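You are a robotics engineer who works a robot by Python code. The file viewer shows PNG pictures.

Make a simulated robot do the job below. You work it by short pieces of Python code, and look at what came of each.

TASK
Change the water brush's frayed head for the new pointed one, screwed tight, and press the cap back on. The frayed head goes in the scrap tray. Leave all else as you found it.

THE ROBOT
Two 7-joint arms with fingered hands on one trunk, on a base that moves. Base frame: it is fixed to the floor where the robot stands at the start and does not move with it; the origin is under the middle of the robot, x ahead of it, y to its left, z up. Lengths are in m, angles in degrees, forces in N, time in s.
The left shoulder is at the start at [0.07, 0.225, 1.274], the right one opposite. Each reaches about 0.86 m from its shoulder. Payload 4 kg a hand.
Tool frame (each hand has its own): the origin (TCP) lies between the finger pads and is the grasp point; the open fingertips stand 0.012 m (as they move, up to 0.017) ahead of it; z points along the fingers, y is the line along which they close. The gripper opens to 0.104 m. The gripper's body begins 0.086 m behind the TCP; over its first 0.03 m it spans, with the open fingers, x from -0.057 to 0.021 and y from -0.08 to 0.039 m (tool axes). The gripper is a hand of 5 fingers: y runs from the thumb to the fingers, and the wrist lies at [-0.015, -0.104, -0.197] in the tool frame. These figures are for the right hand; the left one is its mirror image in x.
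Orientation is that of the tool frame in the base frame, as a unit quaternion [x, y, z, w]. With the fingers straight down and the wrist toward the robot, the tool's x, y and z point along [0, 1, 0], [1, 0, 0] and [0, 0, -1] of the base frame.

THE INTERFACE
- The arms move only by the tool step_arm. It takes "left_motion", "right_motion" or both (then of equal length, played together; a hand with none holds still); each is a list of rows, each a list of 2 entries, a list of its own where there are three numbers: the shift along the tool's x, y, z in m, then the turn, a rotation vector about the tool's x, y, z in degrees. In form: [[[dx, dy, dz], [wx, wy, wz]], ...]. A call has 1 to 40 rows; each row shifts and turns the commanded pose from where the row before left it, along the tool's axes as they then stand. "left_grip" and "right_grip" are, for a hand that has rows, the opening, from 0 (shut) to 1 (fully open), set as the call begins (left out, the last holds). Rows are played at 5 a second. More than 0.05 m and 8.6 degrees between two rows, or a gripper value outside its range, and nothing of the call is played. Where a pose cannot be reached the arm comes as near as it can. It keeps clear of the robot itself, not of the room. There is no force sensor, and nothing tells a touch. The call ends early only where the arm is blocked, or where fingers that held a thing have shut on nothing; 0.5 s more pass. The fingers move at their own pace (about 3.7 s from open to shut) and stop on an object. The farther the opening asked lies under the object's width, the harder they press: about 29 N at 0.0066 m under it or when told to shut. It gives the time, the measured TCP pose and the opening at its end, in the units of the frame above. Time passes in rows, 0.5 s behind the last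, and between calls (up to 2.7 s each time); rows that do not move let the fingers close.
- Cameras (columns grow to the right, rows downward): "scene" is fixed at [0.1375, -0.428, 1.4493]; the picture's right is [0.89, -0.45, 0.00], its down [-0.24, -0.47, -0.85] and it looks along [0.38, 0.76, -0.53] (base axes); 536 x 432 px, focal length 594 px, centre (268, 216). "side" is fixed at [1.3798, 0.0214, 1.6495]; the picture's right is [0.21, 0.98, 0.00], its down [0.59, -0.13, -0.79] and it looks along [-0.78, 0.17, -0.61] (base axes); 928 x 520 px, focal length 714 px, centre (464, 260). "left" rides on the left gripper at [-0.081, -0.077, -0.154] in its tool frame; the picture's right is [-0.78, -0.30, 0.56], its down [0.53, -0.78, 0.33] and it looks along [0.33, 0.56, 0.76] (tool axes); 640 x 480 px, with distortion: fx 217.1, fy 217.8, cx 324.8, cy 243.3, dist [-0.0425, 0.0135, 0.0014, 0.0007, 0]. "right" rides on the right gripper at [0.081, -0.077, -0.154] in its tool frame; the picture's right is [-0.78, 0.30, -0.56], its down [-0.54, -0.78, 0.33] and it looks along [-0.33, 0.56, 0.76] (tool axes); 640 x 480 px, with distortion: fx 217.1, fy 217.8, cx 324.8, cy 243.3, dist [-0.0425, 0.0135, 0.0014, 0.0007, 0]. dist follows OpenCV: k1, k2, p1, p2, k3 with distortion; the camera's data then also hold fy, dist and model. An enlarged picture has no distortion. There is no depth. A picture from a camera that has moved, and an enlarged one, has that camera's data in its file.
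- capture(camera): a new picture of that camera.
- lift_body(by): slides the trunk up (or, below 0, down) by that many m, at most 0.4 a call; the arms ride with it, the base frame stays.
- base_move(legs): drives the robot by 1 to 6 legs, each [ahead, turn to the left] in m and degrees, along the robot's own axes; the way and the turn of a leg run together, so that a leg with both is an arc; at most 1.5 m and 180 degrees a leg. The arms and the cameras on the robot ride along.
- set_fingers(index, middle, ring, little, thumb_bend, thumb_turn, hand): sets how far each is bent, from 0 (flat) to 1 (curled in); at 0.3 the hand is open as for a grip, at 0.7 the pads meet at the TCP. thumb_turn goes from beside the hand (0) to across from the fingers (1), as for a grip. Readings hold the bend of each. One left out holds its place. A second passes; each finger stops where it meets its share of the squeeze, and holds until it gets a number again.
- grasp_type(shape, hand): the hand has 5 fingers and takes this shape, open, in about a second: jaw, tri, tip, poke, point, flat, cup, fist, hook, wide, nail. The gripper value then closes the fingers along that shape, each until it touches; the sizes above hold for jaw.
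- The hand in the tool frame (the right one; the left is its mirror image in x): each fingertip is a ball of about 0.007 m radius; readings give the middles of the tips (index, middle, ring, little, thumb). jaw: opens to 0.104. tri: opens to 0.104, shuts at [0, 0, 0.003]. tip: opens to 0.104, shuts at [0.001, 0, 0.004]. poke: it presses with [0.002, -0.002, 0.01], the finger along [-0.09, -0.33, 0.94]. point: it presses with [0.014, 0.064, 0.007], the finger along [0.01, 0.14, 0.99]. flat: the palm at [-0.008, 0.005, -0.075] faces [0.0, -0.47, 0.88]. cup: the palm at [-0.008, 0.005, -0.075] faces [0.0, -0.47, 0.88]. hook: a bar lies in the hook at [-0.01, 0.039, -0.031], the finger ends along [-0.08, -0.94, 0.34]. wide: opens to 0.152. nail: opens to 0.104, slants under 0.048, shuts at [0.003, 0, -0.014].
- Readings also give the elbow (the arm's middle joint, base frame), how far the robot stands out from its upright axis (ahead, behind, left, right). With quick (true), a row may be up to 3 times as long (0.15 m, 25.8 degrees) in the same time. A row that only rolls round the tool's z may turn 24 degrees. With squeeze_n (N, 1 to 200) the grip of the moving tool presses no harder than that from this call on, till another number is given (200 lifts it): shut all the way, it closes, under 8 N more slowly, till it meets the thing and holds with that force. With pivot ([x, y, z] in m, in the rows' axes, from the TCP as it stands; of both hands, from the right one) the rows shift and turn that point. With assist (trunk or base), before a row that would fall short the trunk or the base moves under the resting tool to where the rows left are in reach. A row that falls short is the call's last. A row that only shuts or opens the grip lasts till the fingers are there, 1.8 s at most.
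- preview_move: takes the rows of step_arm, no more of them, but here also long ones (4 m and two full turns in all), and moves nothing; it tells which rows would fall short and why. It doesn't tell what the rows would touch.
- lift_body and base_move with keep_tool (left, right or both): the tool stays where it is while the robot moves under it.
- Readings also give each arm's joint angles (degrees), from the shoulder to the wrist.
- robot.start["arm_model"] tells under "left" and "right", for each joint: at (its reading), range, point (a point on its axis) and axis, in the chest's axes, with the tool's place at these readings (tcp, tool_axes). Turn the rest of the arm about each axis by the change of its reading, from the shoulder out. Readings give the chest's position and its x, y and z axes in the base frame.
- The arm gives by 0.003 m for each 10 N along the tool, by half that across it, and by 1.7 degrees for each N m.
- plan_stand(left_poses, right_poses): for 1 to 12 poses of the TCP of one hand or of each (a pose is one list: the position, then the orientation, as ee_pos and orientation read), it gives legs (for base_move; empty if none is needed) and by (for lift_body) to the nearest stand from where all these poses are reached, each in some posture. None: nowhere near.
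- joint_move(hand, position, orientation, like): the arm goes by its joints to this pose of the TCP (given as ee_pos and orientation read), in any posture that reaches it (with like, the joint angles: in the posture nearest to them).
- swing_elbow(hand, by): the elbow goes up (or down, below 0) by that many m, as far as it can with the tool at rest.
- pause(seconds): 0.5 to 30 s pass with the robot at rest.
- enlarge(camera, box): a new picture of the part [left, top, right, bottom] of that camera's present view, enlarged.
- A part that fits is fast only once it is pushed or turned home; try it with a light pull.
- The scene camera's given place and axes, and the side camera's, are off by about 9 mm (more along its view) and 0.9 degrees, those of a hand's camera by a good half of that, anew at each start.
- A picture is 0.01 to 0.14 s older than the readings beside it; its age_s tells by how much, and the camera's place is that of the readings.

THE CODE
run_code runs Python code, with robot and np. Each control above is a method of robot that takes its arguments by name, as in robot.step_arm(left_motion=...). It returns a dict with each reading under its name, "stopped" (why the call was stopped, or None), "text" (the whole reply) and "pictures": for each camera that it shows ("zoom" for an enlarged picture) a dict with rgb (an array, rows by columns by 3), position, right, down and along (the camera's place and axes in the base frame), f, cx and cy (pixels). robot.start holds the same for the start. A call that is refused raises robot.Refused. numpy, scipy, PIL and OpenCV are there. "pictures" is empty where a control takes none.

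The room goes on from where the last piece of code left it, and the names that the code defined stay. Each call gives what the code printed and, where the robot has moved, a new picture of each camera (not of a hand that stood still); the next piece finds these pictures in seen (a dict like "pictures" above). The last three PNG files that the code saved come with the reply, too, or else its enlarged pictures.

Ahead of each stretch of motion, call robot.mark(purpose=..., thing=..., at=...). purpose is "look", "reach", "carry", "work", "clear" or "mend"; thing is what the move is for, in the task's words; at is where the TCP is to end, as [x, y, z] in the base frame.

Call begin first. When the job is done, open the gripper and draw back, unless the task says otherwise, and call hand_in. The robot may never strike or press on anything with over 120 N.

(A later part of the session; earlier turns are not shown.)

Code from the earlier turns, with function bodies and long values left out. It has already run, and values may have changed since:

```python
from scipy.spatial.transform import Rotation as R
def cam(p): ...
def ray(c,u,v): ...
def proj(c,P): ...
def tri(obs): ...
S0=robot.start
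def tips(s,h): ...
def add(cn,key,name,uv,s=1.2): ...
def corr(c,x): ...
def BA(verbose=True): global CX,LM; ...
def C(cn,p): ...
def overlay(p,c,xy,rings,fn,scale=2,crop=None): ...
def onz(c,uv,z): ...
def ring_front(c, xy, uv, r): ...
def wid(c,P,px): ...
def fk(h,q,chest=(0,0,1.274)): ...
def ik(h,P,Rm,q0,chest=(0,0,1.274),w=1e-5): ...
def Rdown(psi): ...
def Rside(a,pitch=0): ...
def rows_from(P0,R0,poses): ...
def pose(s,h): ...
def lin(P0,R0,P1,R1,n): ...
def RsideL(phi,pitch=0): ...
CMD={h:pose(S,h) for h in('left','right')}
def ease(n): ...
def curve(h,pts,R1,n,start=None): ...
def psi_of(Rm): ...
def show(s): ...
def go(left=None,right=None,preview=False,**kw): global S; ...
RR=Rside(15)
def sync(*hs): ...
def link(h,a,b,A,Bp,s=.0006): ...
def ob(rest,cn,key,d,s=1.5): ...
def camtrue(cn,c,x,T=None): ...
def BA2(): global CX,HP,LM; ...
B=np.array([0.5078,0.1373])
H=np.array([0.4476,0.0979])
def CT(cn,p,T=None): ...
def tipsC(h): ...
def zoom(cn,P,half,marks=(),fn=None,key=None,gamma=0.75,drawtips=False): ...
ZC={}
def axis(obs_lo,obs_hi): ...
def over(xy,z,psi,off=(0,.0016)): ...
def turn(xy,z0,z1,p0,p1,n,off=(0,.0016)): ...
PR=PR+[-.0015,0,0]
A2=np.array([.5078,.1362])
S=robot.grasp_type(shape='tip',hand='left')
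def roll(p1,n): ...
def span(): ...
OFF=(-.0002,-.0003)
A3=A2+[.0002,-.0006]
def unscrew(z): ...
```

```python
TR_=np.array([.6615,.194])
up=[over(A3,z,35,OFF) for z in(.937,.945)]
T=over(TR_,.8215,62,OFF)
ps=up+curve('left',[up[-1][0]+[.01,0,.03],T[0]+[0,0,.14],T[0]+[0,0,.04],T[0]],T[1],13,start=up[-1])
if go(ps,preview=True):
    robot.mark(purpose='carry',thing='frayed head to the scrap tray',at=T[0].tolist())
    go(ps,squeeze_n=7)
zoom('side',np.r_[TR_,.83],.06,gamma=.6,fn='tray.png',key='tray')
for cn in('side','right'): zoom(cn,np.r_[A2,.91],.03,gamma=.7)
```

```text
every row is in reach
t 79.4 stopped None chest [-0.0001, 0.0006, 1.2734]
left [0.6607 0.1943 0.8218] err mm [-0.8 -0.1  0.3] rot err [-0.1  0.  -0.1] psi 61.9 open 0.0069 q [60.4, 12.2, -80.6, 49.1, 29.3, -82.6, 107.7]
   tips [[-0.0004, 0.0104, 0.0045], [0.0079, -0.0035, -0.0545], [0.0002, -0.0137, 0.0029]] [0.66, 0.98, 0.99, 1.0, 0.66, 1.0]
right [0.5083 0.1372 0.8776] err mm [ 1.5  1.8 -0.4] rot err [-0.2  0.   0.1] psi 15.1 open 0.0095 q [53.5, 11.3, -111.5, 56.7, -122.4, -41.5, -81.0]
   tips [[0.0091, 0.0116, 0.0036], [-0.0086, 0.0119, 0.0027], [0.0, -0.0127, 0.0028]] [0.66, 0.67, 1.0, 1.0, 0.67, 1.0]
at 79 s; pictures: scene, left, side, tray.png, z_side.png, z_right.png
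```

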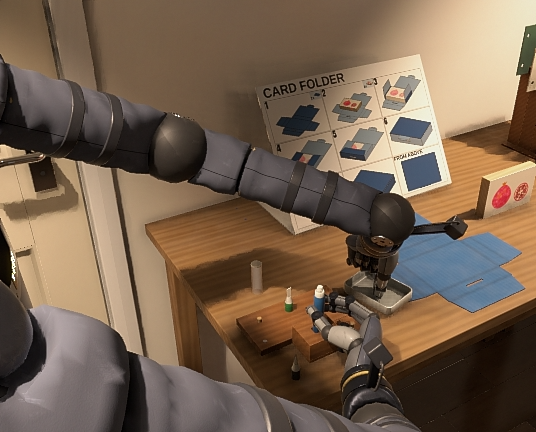

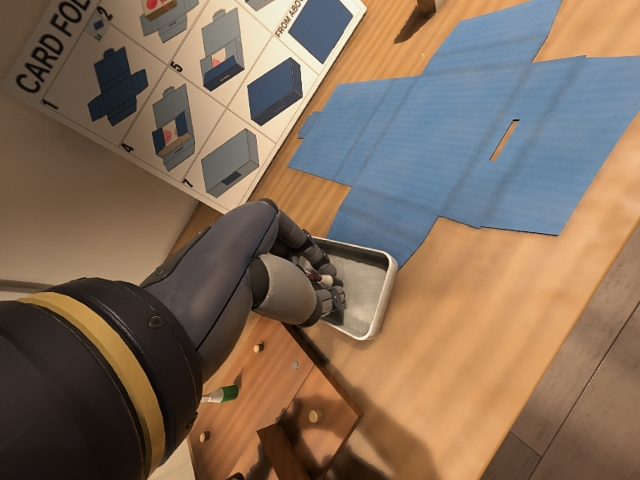

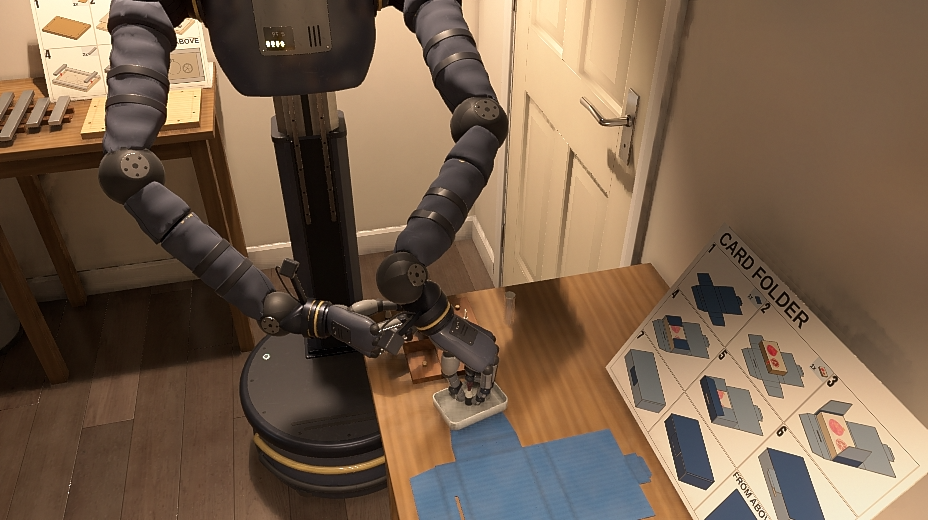

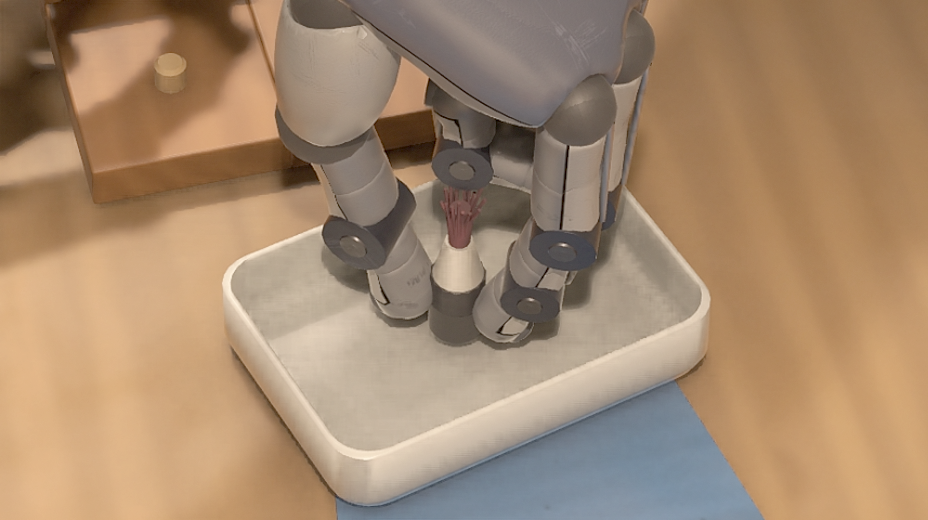

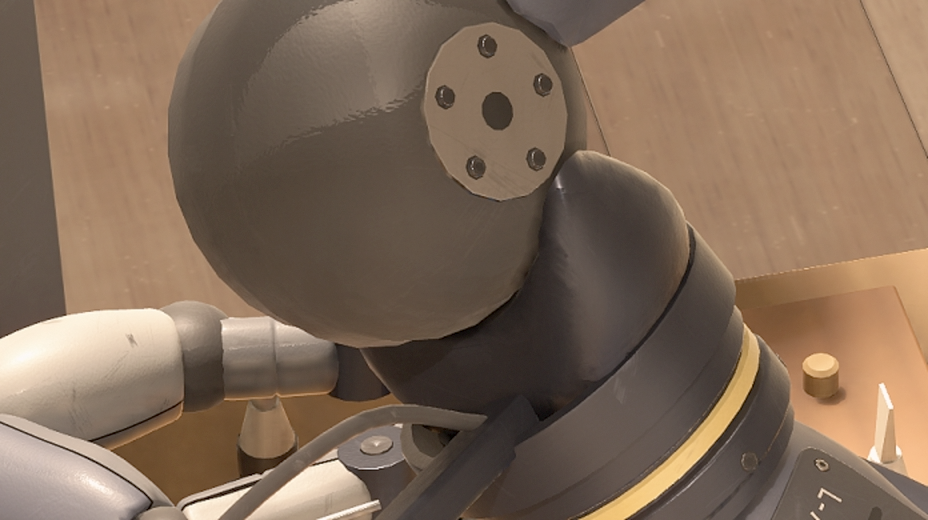

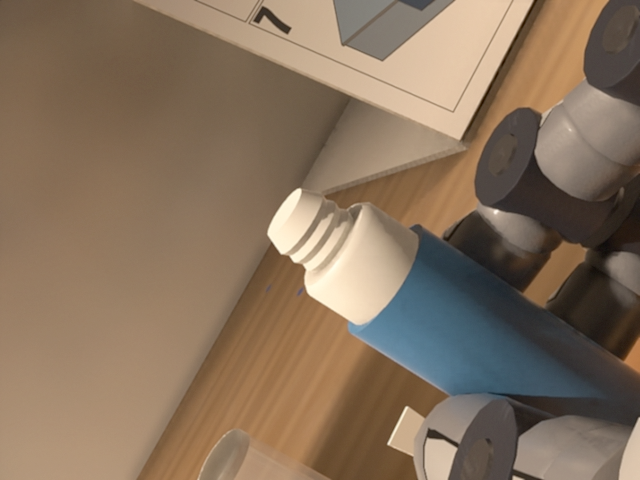

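```python
robot.mark(purpose='clear',thing='frayed head',at=over(TR_,.820,62,OFF)[0].tolist())
go([over(TR_,.820,62,OFF)]*2,[CMD['right']]*2,left_grip=0.22,right_grip=0.25)
PRb=PR-RR[:,2]*.13
up=[over(TR_,z,62,OFF) for z in(.828,.845,.868)]
T=over(H,.868,82,OFF)
lp=up+curve('left',[up[-1][0]+[0,0,.12],[.55,.14,1.0],T[0]+[0,0,.14],T[0]+[0,0,.05],T[0]],T[1],17,start=up[-1])
rp=curve('right',[PRb],RR,9)
print([p[0].round(3).tolist() for p in lp])
if go(lp+[over(H,.8145,82,OFF)],rp,preview=True):
    robot.mark(purpose='reach',thing='new pointed head',at=over(H,.8145,82,OFF)[0].tolist())
    go(lp,rp)
for cn in('side','right','left'): zoom(cn,np.r_[H,.84],.045,gamma=.55,marks=[(np.r_[H,.801],.0065),(np.r_[H,.818],.0065)],drawtips=True)
```

```text
t 80.3 stopped None chest [-0.0001, 0.0002, 1.2734]
left [0.6625 0.1935 0.8193] err mm [ 1.  -0.9 -0.7] rot err [-0.1  0.  -0.2] psi 61.8 open 0.0191 q [60.2, 12.0, -80.6, 48.7, 29.2, -82.3, 107.7]
   tips [[-0.0002, 0.0169, 0.004], [0.0084, -0.0021, -0.0543], [0.0009, -0.0186, 0.0032]] [0.61, 0.97, 0.98, 0.99, 0.62, 1.0]
right [0.5083 0.1369 0.8778] err mm [ 1.5  1.5 -0.2] rot err [-0.3  0.2  0.1] psi 15.1 open 0.0221 q [53.5, 11.3, -111.5, 56.7, -122.4, -41.5, -81.0]
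   tips [[0.0093, 0.0182, 0.0043], [-0.0095, 0.0188, 0.0041], [-0.0006, -0.0199, 0.0029]] [0.61, 0.61, 1.0, 1.0, 0.62, 1.0]
[[0.661, 0.194, 0.828], [0.661, 0.194, 0.845], [0.661, 0.194, 0.868], [0.66, 0.194, 0.887], [0.655, 0.191, 0.909], [0.645, 0.187, 0.93], [0.63, 0.179, 0.948], [0.609, 0.17, 0.964], [0.585, 0.159, 0.974], [0.559, 0.147, 0.98], [0.532, 0.135, 0.981], [0.508, 0.124, 0.977], [0.487, 0.115, 0.967], [0.471, 0.108, 0.954], [0.46, 0.103, 0.938], [0.453, 0.101, 0.921], [0.449, 0.099, 0.904], [0.448, 0.098, 0.889], [0.447, 0.098, 0.877], [0.447, 0.098, 0.868]]
every row is in reach
t 84.7 stopped None chest [0.0, 0.0004, 1.274]
left [0.448  0.098  0.8667] err mm [ 0.6 -0.2 -1.3] rot err [ 0.  0. -0.] psi 82.0 open 0.0219 q [75.0, 13.0, -110.0, 93.8, 65.6, -104.8, 169.3]
   tips [[-0.0006, 0.0194, 0.0038], [0.0098, -0.0041, -0.047], [0.0002, -0.0209, 0.0034]] [0.6, 0.93, 0.95, 0.96, 0.61, 1.0]
right [0.5415 0.0113 0.8764] err mm [ 1.   1.5 -1.6] rot err [-0.3  0.2  0.1] psi 15.1 open 0.0254 q [57.3, 21.4, -117.4, 53.3, -128.5, -53.4, -69.0]
   tips [[0.0093, 0.0182, 0.0043], [-0.0077, 0.0197, 0.0043], [-0.0007, -0.0213, 0.0025]] [0.6, 0.6, 0.95, 0.96, 0.61, 1.0]
at 86 s; pictures: scene, right, left, side, z_side.png, z_right.png, z_left.png
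```

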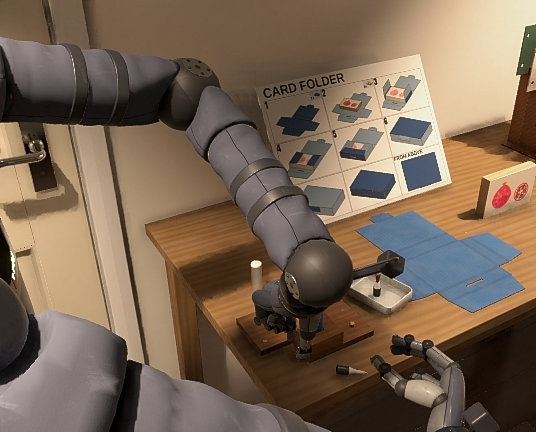

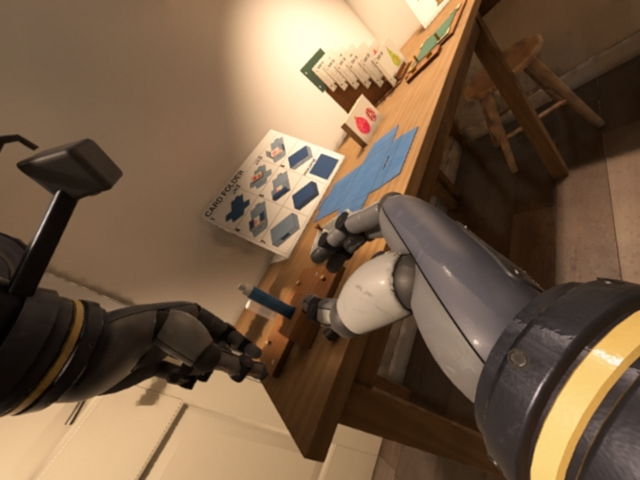

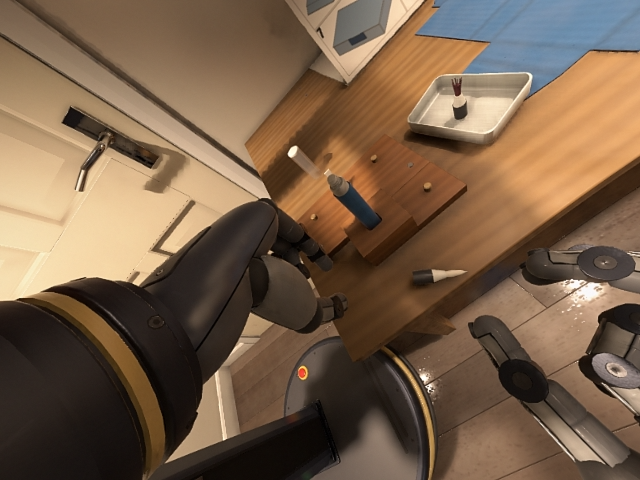

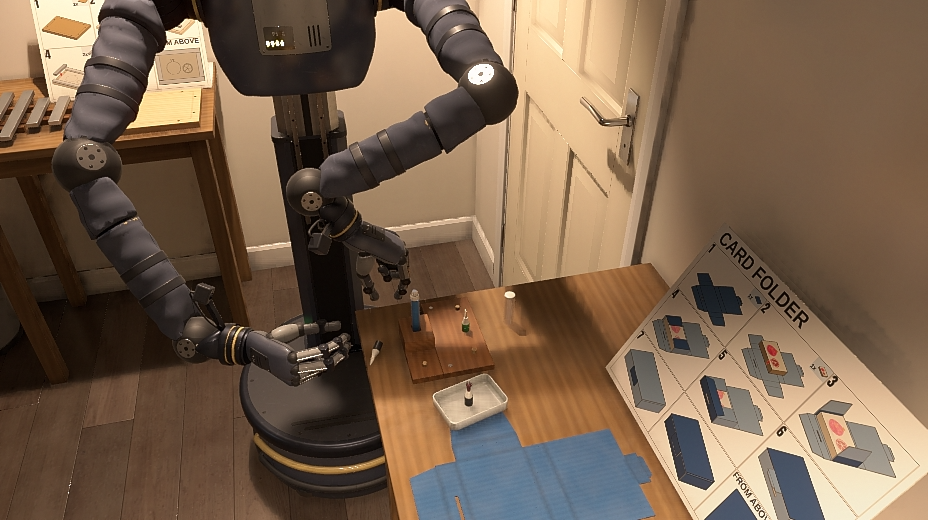

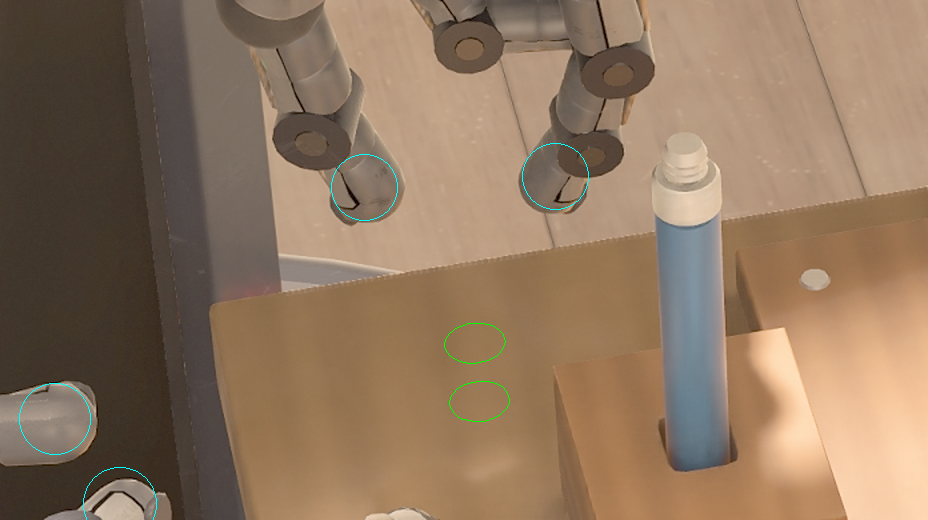

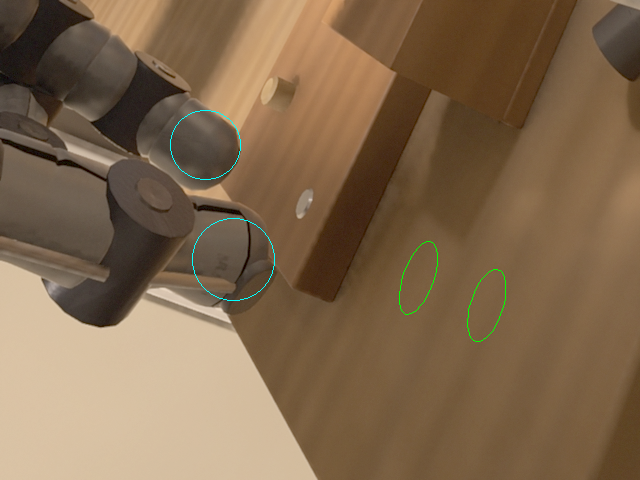

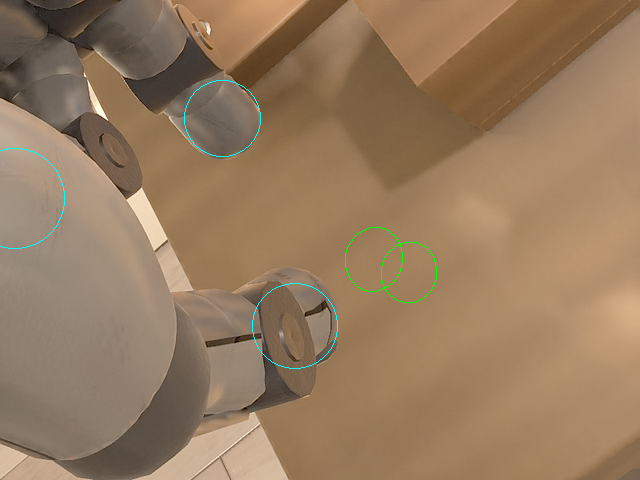

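```python
print(S['text'])
sd=CT('side',S0['pictures']['side']);Pm=onz(sd,(376,351),.8075);print(Pm)
for cn in('side','scene','left'): zoom(cn,Pm,.045,gamma=.6)
```

```text
t: 84.7
left_ee_pos: [0.448, 0.098, 0.8667]
left_orientation: [0.07, 0.998, 0.0, 0.0]
left_opening: 0.0219
left_shape: tip
left_bend: [0.6, 0.93, 0.95, 0.96, 0.61, 1.0]
left_fingertips: [[-0.0006, 0.0194, 0.0038], [0.0098, -0.0041, -0.047], [0.0244, -0.0073, -0.056], [0.0358, -0.0083, -0.0616], [0.0002, -0.0209, 0.0034]]
left_joint angles: [75.0, 13.0, -110.0, 93.8, 65.6, -104.8, 169.3]
left_elbow: [0.3835, 0.2821, 1.1828]
right_ee_pos: [0.5415, 0.0113, 0.8764]
right_orientation: [0.432, 0.561, 0.428, -0.561]
right_opening: 0.0254
right_shape: tri
right_bend: [0.6, 0.6, 0.95, 0.96, 0.61, 1.0]
right_fingertips: [[0.0093, 0.0182, 0.0043], [-0.0077, 0.0197, 0.0043], [-0.0252, -0.0072, -0.0559], [-0.0359, -0.008, -0.062], [-0.0007, -0.0213, 0.0025]]
right_joint angles: [57.3, 21.4, -117.4, 53.3, -128.5, -53.4, -69.0]
right_elbow: [0.3285, -0.3265, 1.098]
left joints allow a turn about the tool's z of: [150.0, -10.0]
right joints allow a turn about the tool's z of: [100.0, -30.0]
trunk travel left (down, up): [-0.769, 0.171]
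robot x, y, heading: [-0.0029, 0.0019, 0.0]
stands out: [0.607, 0.27, 0.349, 0.407]
chest position: [0.0, 0.0004, 1.274]
chest axes: [[1.0, 0.0, -0.0002], [0.0, 1.0, -0.0001], [0.0002, 0.0001, 1.0]]
[0.51793566 0.06707531 0.8075    ]
at 86 s; pictures: z_side.png, z_scene.png, z_left.png
```

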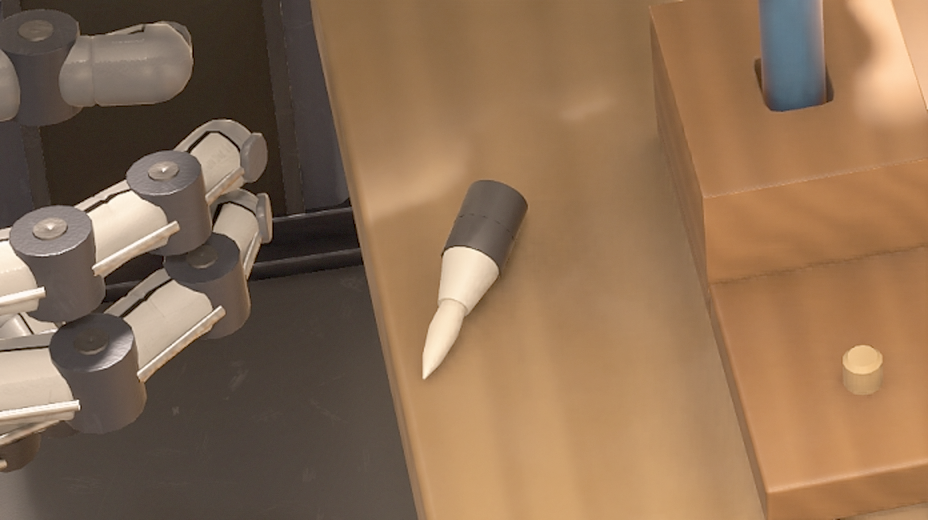

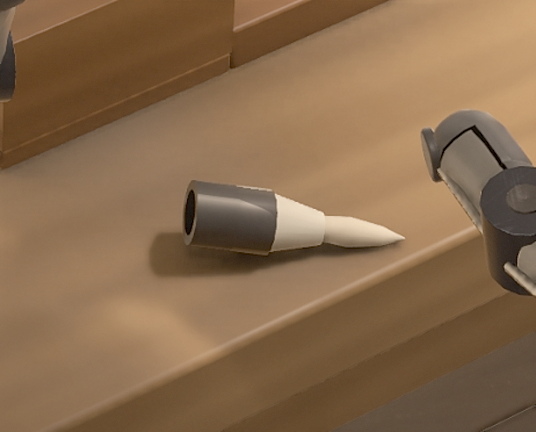

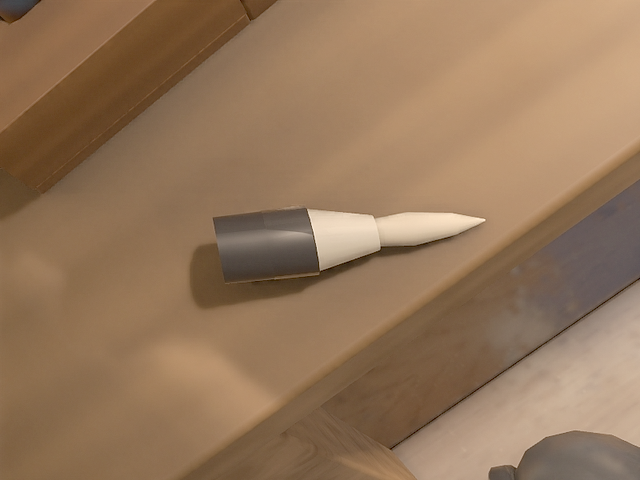

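```python
tipP,r1=tri([(ZC['side'],(423.5,379)),(ZC['scene'],(405,238)),(ZC['left'],(486,220))])
botP,r2=tri([(ZC['scene'],(190,213)),(ZC['left'],(219.5,250))])
conP,r3=tri([(ZC['side'],(454,307)),(ZC['scene'],(324,229)),(ZC['left'],(377,233))])
print(tipP,r1,botP,r2,conP,r3,np.linalg.norm(tipP-botP))
for cn,a_,b_ in(('left',(219.5,250),(486,220)),('scene',(190,213),(405,238)),('side',(499,204),(423.5,379))):
    p,q=onz(ZC[cn],a_,.8075),onz(ZC[cn],b_,.8075);print(cn,p.round(4),q.round(4),np.degrees(np.arctan2(*(q-p)[[1,0]])))
print('edge',onz(ZC['left'],(330,370),.801),onz(ZC['left'],(600,172),.801))
def Rtilt(psi,th): # th>0: body leans to the index side
    return Rdown(psi)@R.from_rotvec([0,np.radians(th),0]).as_matrix()
u=(tipP-botP);u[2]=0;u/=np.linalg.norm(u);psi0=np.degrees(np.arctan2(u[1],u[0]))+90;print(psi0,Rtilt(psi0,30).round(2))
G=botP+u*.0095
for th in(20,30,40,45):
    Rm=Rtilt(psi0,th);P=np.r_[G[:2],.809]-Rm[:,2]*.004
    lp=curve('left',[P+[-.03,-.01,.06],P+[0,0,.04]],Rm,10);lp+=[(P,Rm)]
    rp=curve('right',[[.57,-.17,.88]],RR,8)
    print(th,end=' ');go(lp,rp,preview=True)
    print(ik('left',P,Rm,np.array(S['left_joint angles']))[0].round(0),ik('left',P,Rm,np.array([30,-5,-40,60,-20,-100,90.]))[0].round(0))
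```

```text
[0.54310329 0.05420989 0.80192391] [0.0005, 0.0002, 0.0006] [0.50299707 0.07583582 0.80919368] [0.0004, 0.0004] [0.52747292 0.06222506 0.80523457] [0.0002, 0.0005, 0.0006] 0.046141514519454405
left [0.5027 0.0767 0.8075] [0.5425 0.0536 0.8075] -30.020860610424013
scene [0.5041 0.0769 0.8075] [0.5394 0.0498 0.8075] -37.445807389755466
side [0.5014 0.0748 0.8075] [0.5486 0.0535 0.8075] -24.27244429010861
edge [0.5042598  0.04826823 0.801     ] [0.56259991 0.05112867 0.801     ]
61.66572020117603 [[-0.76  0.47 -0.44]
 [ 0.41  0.88  0.24]
 [ 0.5   0.   -0.87]]
20 every row is in reach
[  71.   -3. -114.   56.   67.  -98.  123.] [  34.  -13.  -37.   56.  -26. -112.   85.]
30 every row is in reach
[  67.  -11. -114.   38.   68. -102.  109.] [  53.  -10.  -73.   38.   22. -112.   98.]
40 left hand would fall short: row 11 (row 11: the arm would meet the robot's body; short by 0.039 m and 0.0 degrees; the last pose is in reach with the trunk moved by -0.05 m; with assist the robot looks for a place from which the rows are in reach)
[  59.  -20.  -91.   15.   40. -106.   90.] [  59.  -20.  -89.   15.   39. -106.   90.]
45 left hand would fall short: row 10, 11 (row 10: the arm is stretched; short by 0.005 m and 3.0 degrees; the last pose is in reach with the trunk moved by -0.1 m; with assist the robot looks for a place from which the rows are in reach)
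[  59.  -20.  -90.   15.   40. -107.   87.] [  59.  -20.  -90.   15.   39. -107.   87.]
at 86 s; pictures: scene, side
```

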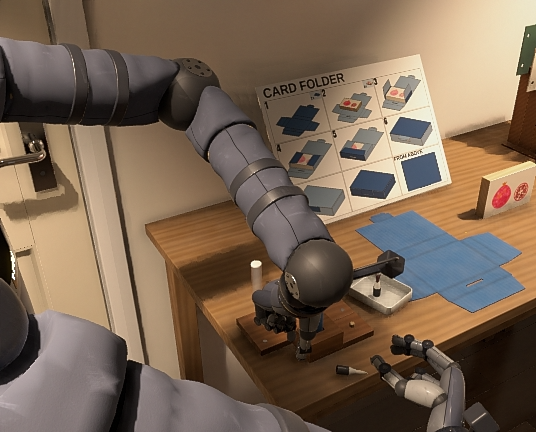

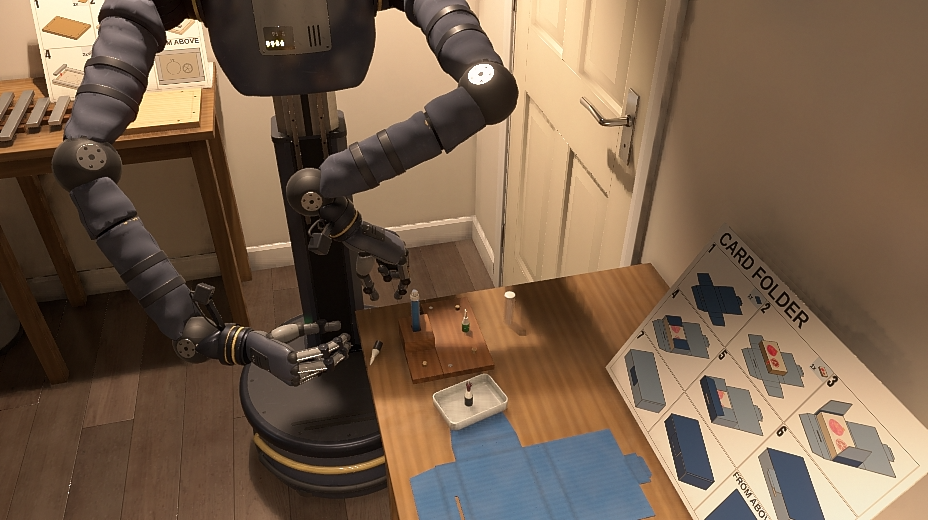

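```python
CH=[[(0,.0194,.004,.0075),(-.001,.027,-.009,.010),(-.003,.034,-.033,.012),(-.008,.025,-.078,.013)],
[(.01,.006,-.036,.011),(.011,.033,-.037,.012),(.012,.028,-.078,.013)],[(.026,.003,-.044,.011),(.03,.028,-.042,.012),(.03,.026,-.082,.013)],
[(.04,0,-.052,.011),(.046,.02,-.053,.012),(.047,.02,-.085,.012),(.04,-.04,-.125,.018)],[(0,-.021,.004,.008),(0,-.029,-.016,.012),(0,-.034,-.05,.012),(0,-.036,-.09,.018)]]
SP=np.array([np.array(a)*(1-t)+np.array(b)*t for c in CH for a,b in zip(c,c[1:]) for t in np.linspace(0,1,5)])
def clear(ps):
    o=[]
    for P,Rm in ps:
        X=P+SP[:,:3]@Rm.T
        db=np.linalg.norm(X-np.c_[np.tile(B,(len(X),1)),np.clip(X[:,2],.83,.913)],axis=1)-.0075-SP[:,3]
        dk=np.linalg.norm(X-np.clip(X,[.478,.112,.8],[.538,.163,.836]),axis=1)-SP[:,3]
        o.append((round(db.min()*1000),round(dk.min()*1000)))
    return o
G=botP+u*.0080
RG=Rtilt(61,30);PG=np.r_[G[:2],.809]-RG[:,2]*.0042+RG[:,1]*.0003
lp=curve('left',[[.452,.055,.876],[.50,.052,.868],PG+[0.001,-.003,.028]],RG,14)
print(clear(lp+[(PG,RG)]))
rp=curve('right',[[.57,-.17,.88]],RR,8)
if min(min(c) for c in clear(lp))>=7 and go(lp,rp,preview=True):
    robot.mark(purpose='mend',thing='new pointed head',at=PG.tolist())
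    go(lp,rp)
    for cn in('side','scene','left'): zoom(cn,np.r_[G[:2],.822],.04,gamma=.6,drawtips=True)
```

```text
[(32, 32), (31, 32), (30, 32), (29, 33), (29, 34), (29, 35), (30, 35), (30, 35), (30, 33), (29, 30), (27, 27), (26, 23), (25, 19), (25, 16), (22, 9)]
every row is in reach
t 89.1 stopped None chest [-0.0001, 0.0003, 1.2737]
left [0.514  0.0687 0.8402] err mm [ 1.   0.4 -0.4] rot err [-0.  -0.1 -0.1] psi 60.9 open 0.0219 q [67.9, -7.6, -105.6, 45.1, 61.3, -107.5, 109.4]
   tips [[-0.0006, 0.0194, 0.0038], [0.0098, -0.0041, -0.047], [0.0002, -0.0209, 0.0034]] [0.6, 0.93, 0.95, 0.96, 0.61, 1.0]
right [ 0.5696 -0.1688  0.8789] err mm [-0.4  1.2 -1.1] rot err [-0.3  0.2  0.1] psi 15.1 open 0.0254 q [55.4, 27.1, -121.9, 29.1, -135.1, -77.5, -50.9]
   tips [[0.0093, 0.0182, 0.0043], [-0.0077, 0.0197, 0.0043], [-0.0007, -0.0213, 0.0025]] [0.6, 0.6, 0.95, 0.96, 0.61, 1.0]
at 89 s; pictures: scene, right, left, side, z_side.png, z_scene.png, z_left.png
```

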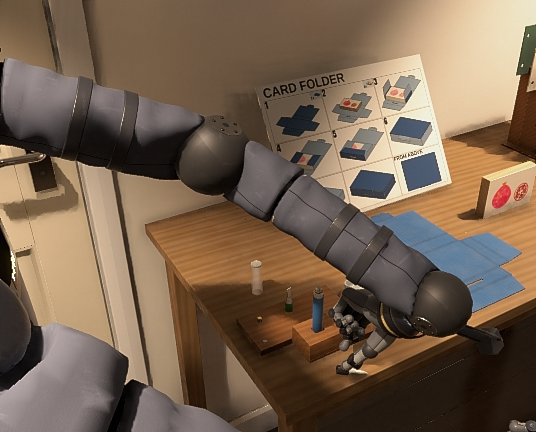

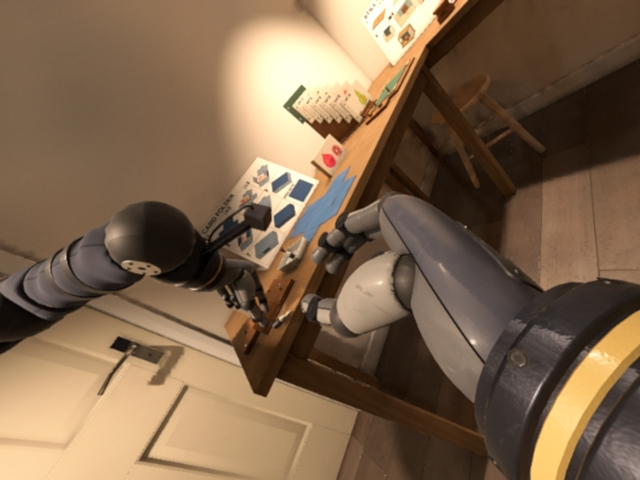

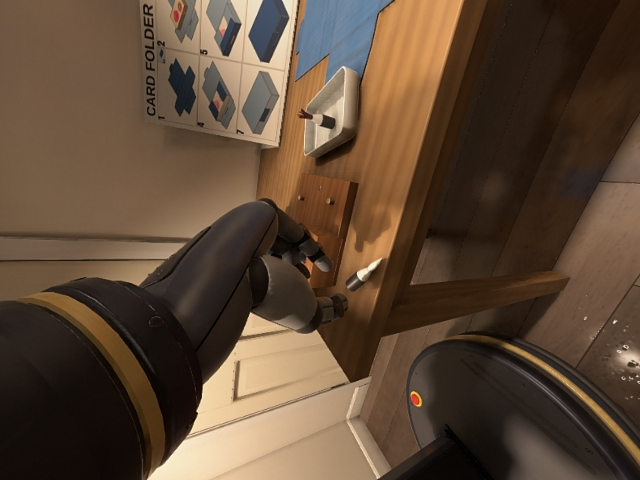

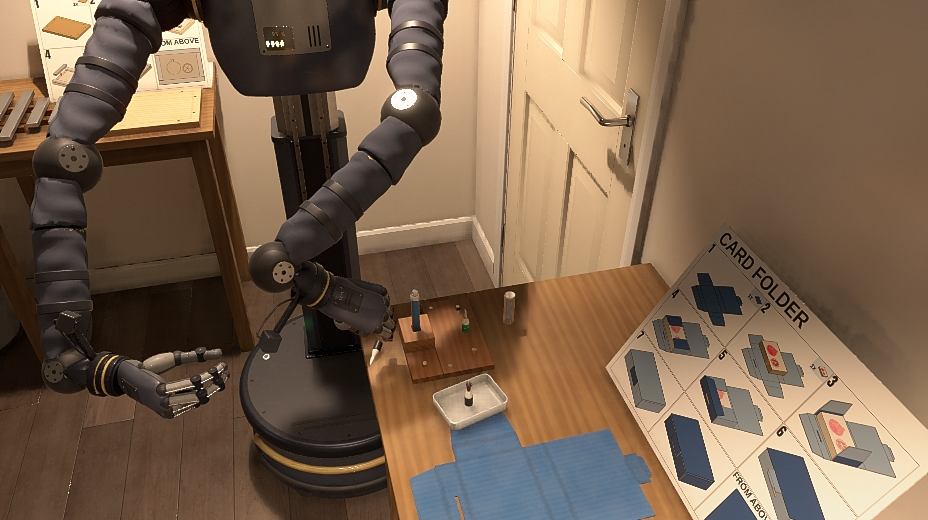

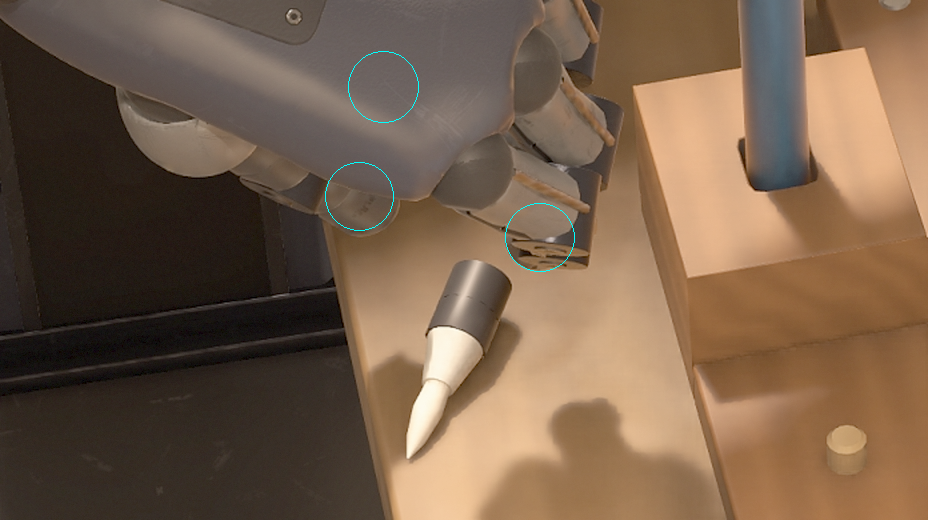

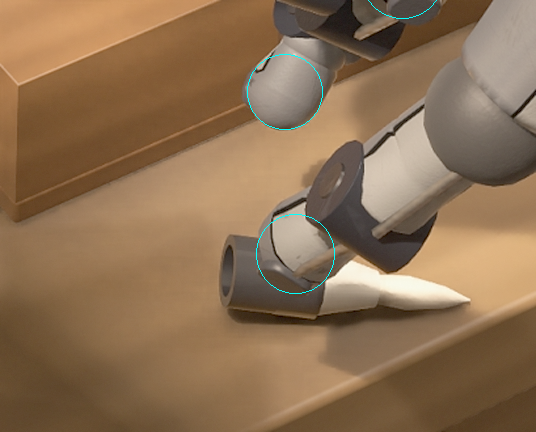

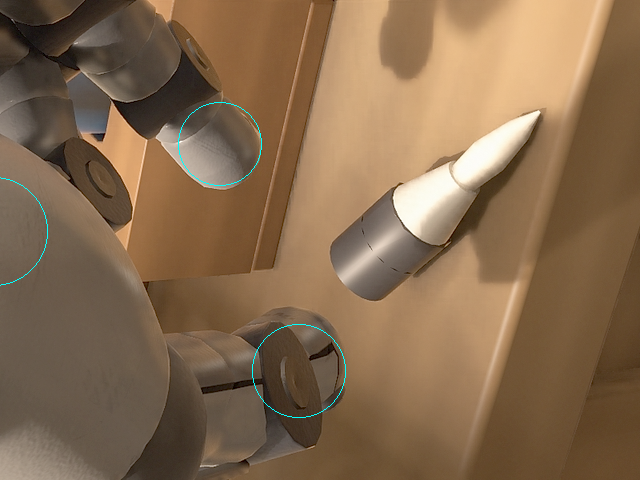

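```python
for n,P in(('tip',tipP),('bot',botP),('con',conP)): print(n,[proj(ZC[c],P).round(0) for c in('side','scene','left')])
print(tri([(ZC['side'],(408,459)),(ZC['scene'],(470,300)),(ZC['left'],(541,111))]))
print(tri([(ZC['scene'],(228,272)),(ZC['left'],(360,271))]))
robot.mark(purpose='mend',thing='new pointed head',at=PG.tolist())
go([(PG+np.array([0.001,-.003,.028])*k,RG) for k in(.72,.42,.2,.07,0)])
for cn in('right','scene','left'): zoom(cn,np.r_[G[:2],.812],.03,gamma=.6,drawtips=False)
```

```text
tip [array([410., 459.]), array([470., 299.]), array([538., 106.])]
bot [array([488., 283.]), array([225., 271.]), array([361., 259.])]
con [array([439., 388.]), array([376., 287.]), array([462., 172.])]
(array([0.54276604, 0.05374646, 0.80174725]), [0.0002, 0.0003, 0.0004])
(array([0.50213591, 0.07367463, 0.81083682]), [0.0003, 0.0003])
t 90.3 stopped None chest [-0.0001, -0.0, 1.274]
left [0.5128 0.0706 0.8127] err mm [ 0.8 -0.7  0.1] rot err [-0.  -0.1 -0.1] psi 60.9 open 0.0219 q [62.3, -9.2, -99.9, 38.8, 52.2, -106.1, 106.0]
   tips [[-0.0006, 0.0194, 0.0038], [0.0098, -0.0041, -0.047], [0.0002, -0.0209, 0.0034]] [0.6, 0.93, 0.95, 0.96, 0.61, 1.0]
right [ 0.5695 -0.1689  0.8789] err mm [-0.5  1.1 -1.1] rot err [-0.3  0.2  0.1] psi 15.1 open 0.0254 q [55.3, 27.0, -121.9, 28.9, -135.1, -77.6, -50.9]
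   tips [[0.0093, 0.0182, 0.0043], [-0.0077, 0.0197, 0.0043], [-0.0007, -0.0213, 0.0025]] [0.6, 0.6, 0.95, 0.96, 0.61, 1.0]
at 90 s; pictures: scene, left, side, z_right.png, z_scene.png, z_left.png
```

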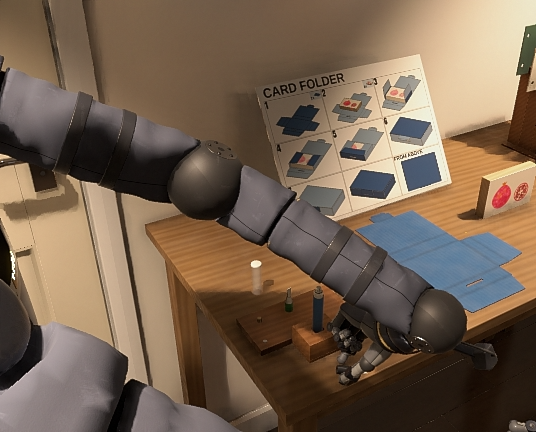

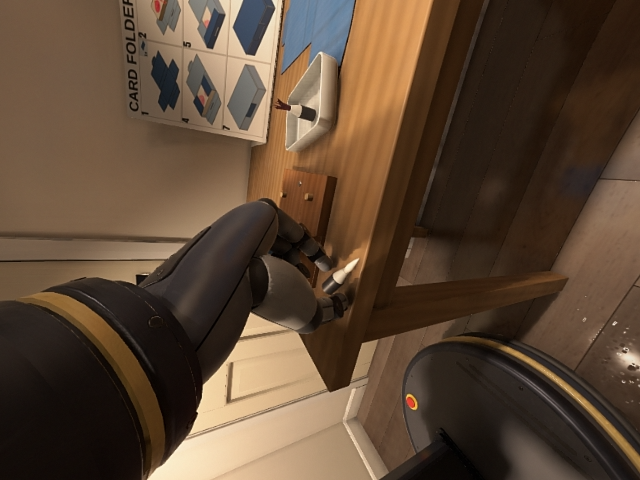

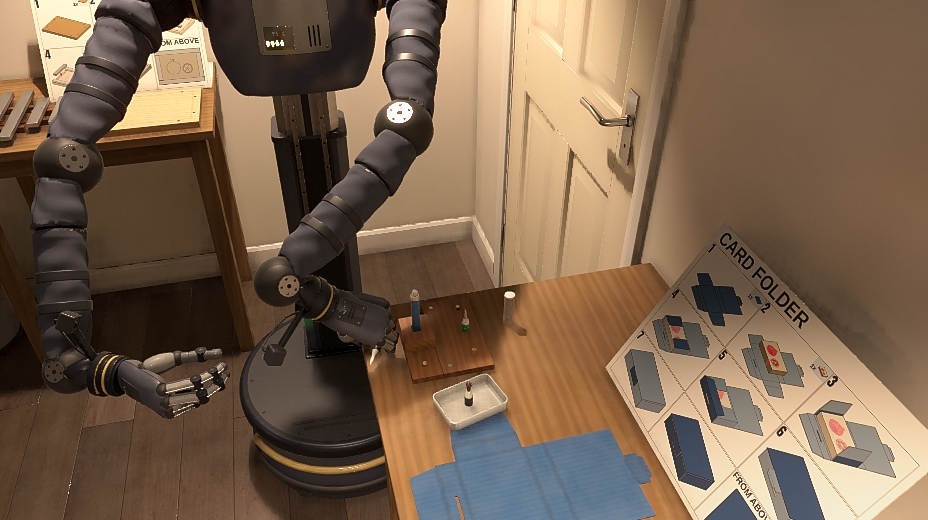

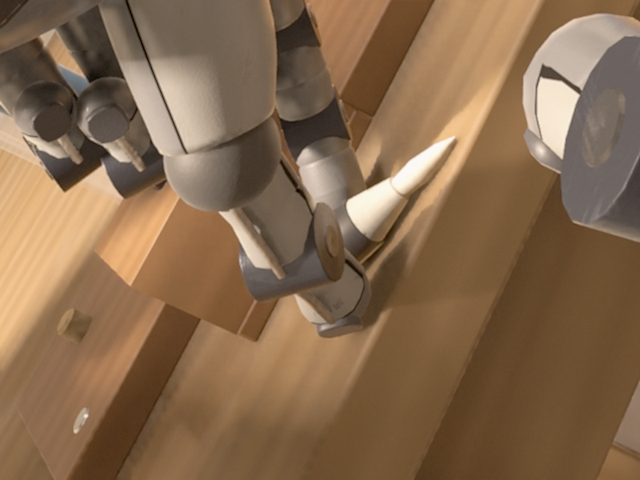

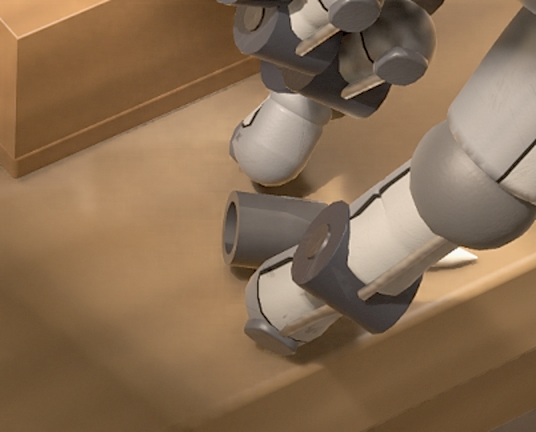

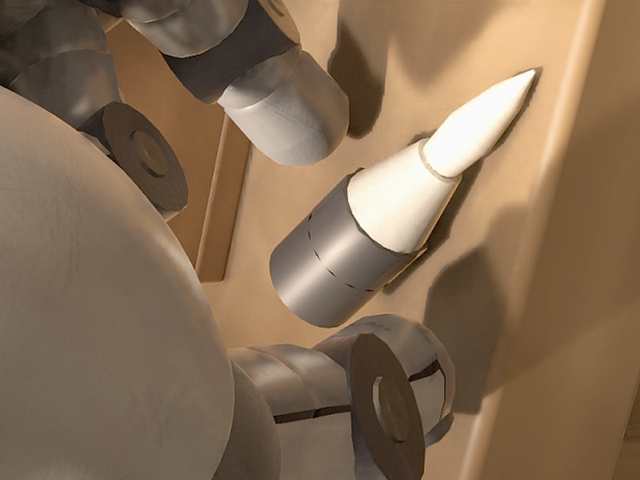

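```python
print('idx',tri([(ZC['scene'],(269,148)),(ZC['left'],(300,118))]),tipsC('left')[0])
print('thb',tri([(ZC['scene'],(290,305)),(ZC['left'],(396,368)),(ZC['right'],(333,290))]),tipsC('left')[4])
print('tip',tri([(ZC['scene'],(478,258)),(ZC['left'],(535,70)),(ZC['right'],(455,137))]))
print('bot',tri([(ZC['scene'],(231,229)),(ZC['left'],(311,284))]),'coltop',tri([(ZC['right'],(364,219)),(ZC['left'],(389,212))]))
PG=PG+[0,0,-.0008]-RG[:,1]*.0008-u*.0005
go([(PG,RG)]*6,left_grip=0,squeeze_n=5)
print(span())
for cn in('right','scene','left'): zoom(cn,np.r_[G[:2],.812],.03,gamma=.6,drawtips=False)
```

```text
idx (array([0.51980713, 0.08814287, 0.80959223]), [0.0006, 0.0006]) [0.52021876 0.08892003 0.80904641]
thb (array([0.50280094, 0.05471013, 0.81050383]), [0.0011, 0.0011, 0.0017]) [0.49959394 0.05427539 0.80849378]
tip (array([0.54308116, 0.05336489, 0.80288868]), [0.0006, 0.0005, 0.0009])
bot (array([0.50247662, 0.07434974, 0.81045157]), [0.0, 0.0]) coltop (array([0.51892863, 0.0638163 , 0.80979175]), [0.0006, 0.0006])
t 91.9 stopped None chest [-0.0005, 0.0003, 1.274]
left [0.5126 0.0702 0.8131] err mm [ 1.4 -0.6  1.3] rot err [ 0.1 -0.2  0.1] psi 61.1 open 0.0 q [62.4, -9.4, -100.0, 38.5, 52.1, -106.1, 106.0]
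   tips [[-0.0012, 0.0101, 0.0061], [0.0095, -0.0038, -0.0528], [-0.0006, -0.0123, 0.0033]] [0.63, 0.97, 0.99, 1.0, 0.69, 1.0]
right [ 0.5692 -0.1687  0.879 ] err mm [-0.8  1.3 -1. ] rot err [-0.2  0.   0.1] psi 15.1 open 0.0254 q [55.3, 27.0, -121.9, 28.9, -135.1, -77.6, -50.9]
   tips [[0.0093, 0.0182, 0.0043], [-0.0077, 0.0197, 0.0043], [-0.0007, -0.0213, 0.0025]] [0.6, 0.6, 0.95, 0.96, 0.61, 1.0]
0.02258229394902121
at 92 s; pictures: scene, left, side, z_right.png, z_scene.png, z_left.png
```

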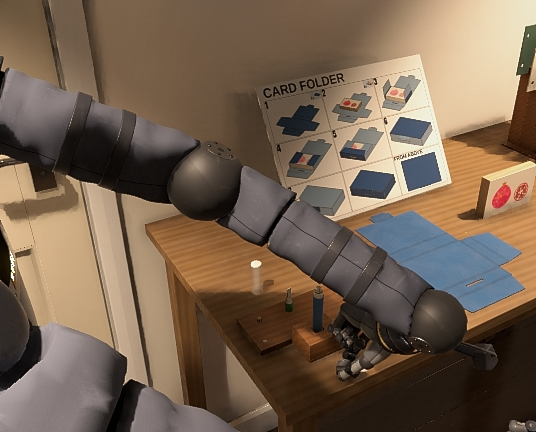

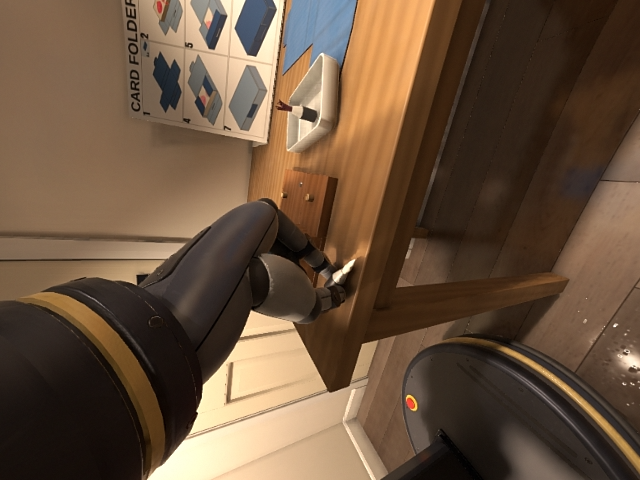

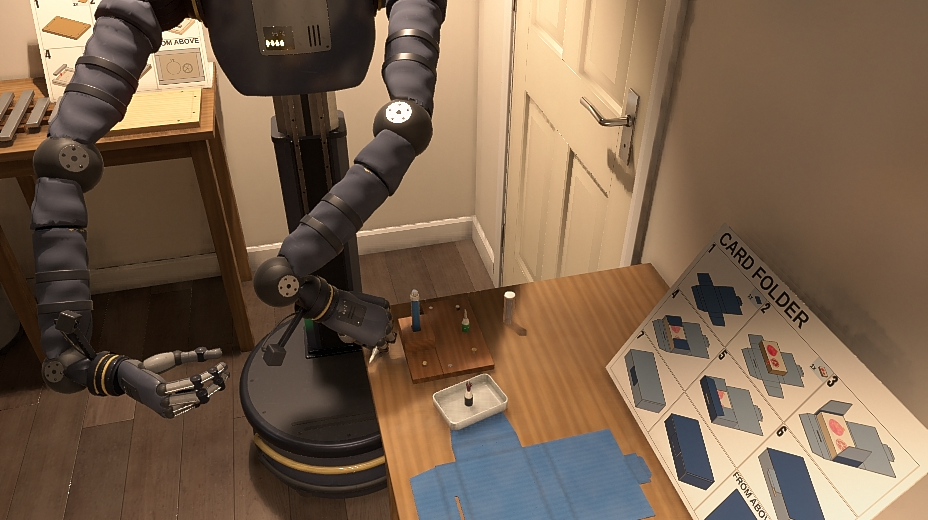

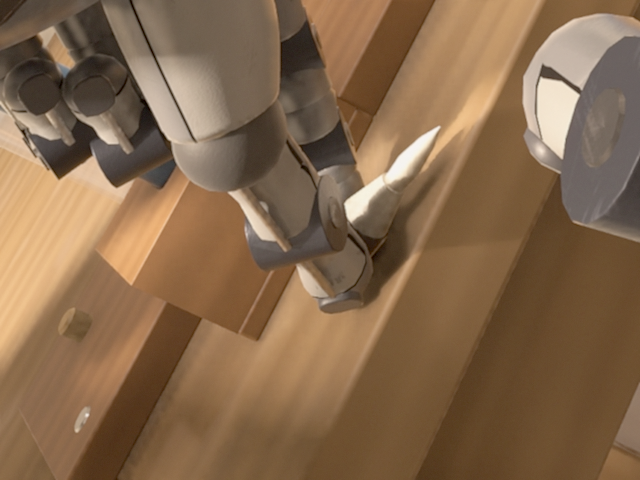

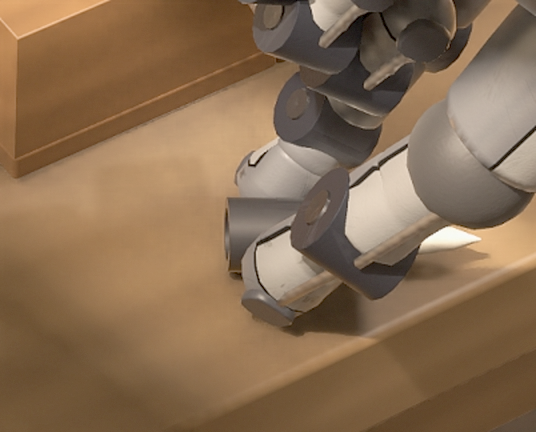

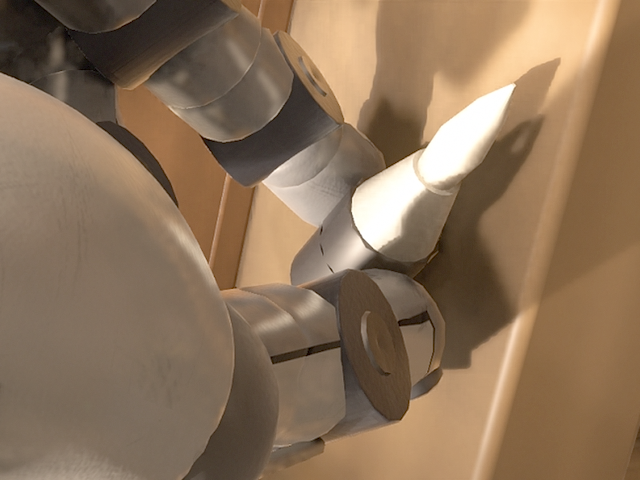

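```python
def tool(P): return (CMD['left'][1].T@(np.array(P)-CMD['left'][0]))
t1,r=tri([(ZC['scene'],(481,239)),(ZC['left'],(515,84)),(ZC['right'],(440,126))]);print(t1,r)
t2,r=tri([(ZC['left'],(440,171)),(ZC['right'],(395,183))]);print(t2,r)
t3,r=tri([(ZC['left'],(394,220)),(ZC['right'],(365,221))]);print(t3,r)
print(onz(ZC['scene'],(229,236),.8075),onz(ZC['scene'],(229,236),.809))
print('idx',tri([(ZC['scene'],(275,178)),(ZC['left'],(336,182))]),tipsC('left')[0])
print('thb',tri([(ZC['scene'],(285,274)),(ZC['left'],(387,327)),(ZC['right'],(335,265))]),tipsC('left')[4])
print(S['text'][:600])
zoom('side',np.r_[G[:2],.812],.03,gamma=.6,drawtips=True)
```

```text
[0.54292638 0.05185357 0.80791051] [0.0011, 0.0016, 0.0014]
[0.52894407 0.05567135 0.81034766] [0.0004, 0.0004]
[0.5186575  0.0623413  0.80996009] [0.0005, 0.0005]
[0.50288807 0.07543156 0.8075    ] [0.50203739 0.07422589 0.809     ]
idx (array([0.51572003, 0.07963185, 0.80933133]), [0.002, 0.002]) [0.51433074 0.0806293  0.80595455]
thb (array([0.50617051, 0.06004697, 0.81067261]), [0.0013, 0.002, 0.0023]) [0.50358504 0.06097461 0.80738038]
t: 91.9
left_ee_pos: [0.5126, 0.0702, 0.8131]
left_orientation: [0.241, 0.936, 0.066, -0.249]
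left_opening: 0.0
left_shape: tip
left_bend: [0.63, 0.97, 0.99, 1.0, 0.69, 1.0]
left_fingertips: [[-0.0012, 0.0101, 0.0061], [0.0095, -0.0038, -0.0528], [0.025, -0.0066, -0.0604], [0.0365, -0.0068, -0.0667], [-0.0006, -0.0123, 0.0033]]
left_joint angles: [62.4, -9.4, -100.0, 38.5, 52.1, -106.1, 106.0]
left_elbow: [0.3574, 0.1516, 1.1235]
right_ee_pos: [0.5692, -0.1687, 0.879]
right_orientation: [0.431, 0.562, 0.429, -0.561]
right_opening: 0.0254
right_shape: tri
right_bend: [0.6, 0.6, 0.95, 0.96, 0.61
at 92 s; pictures: z_side.png
```

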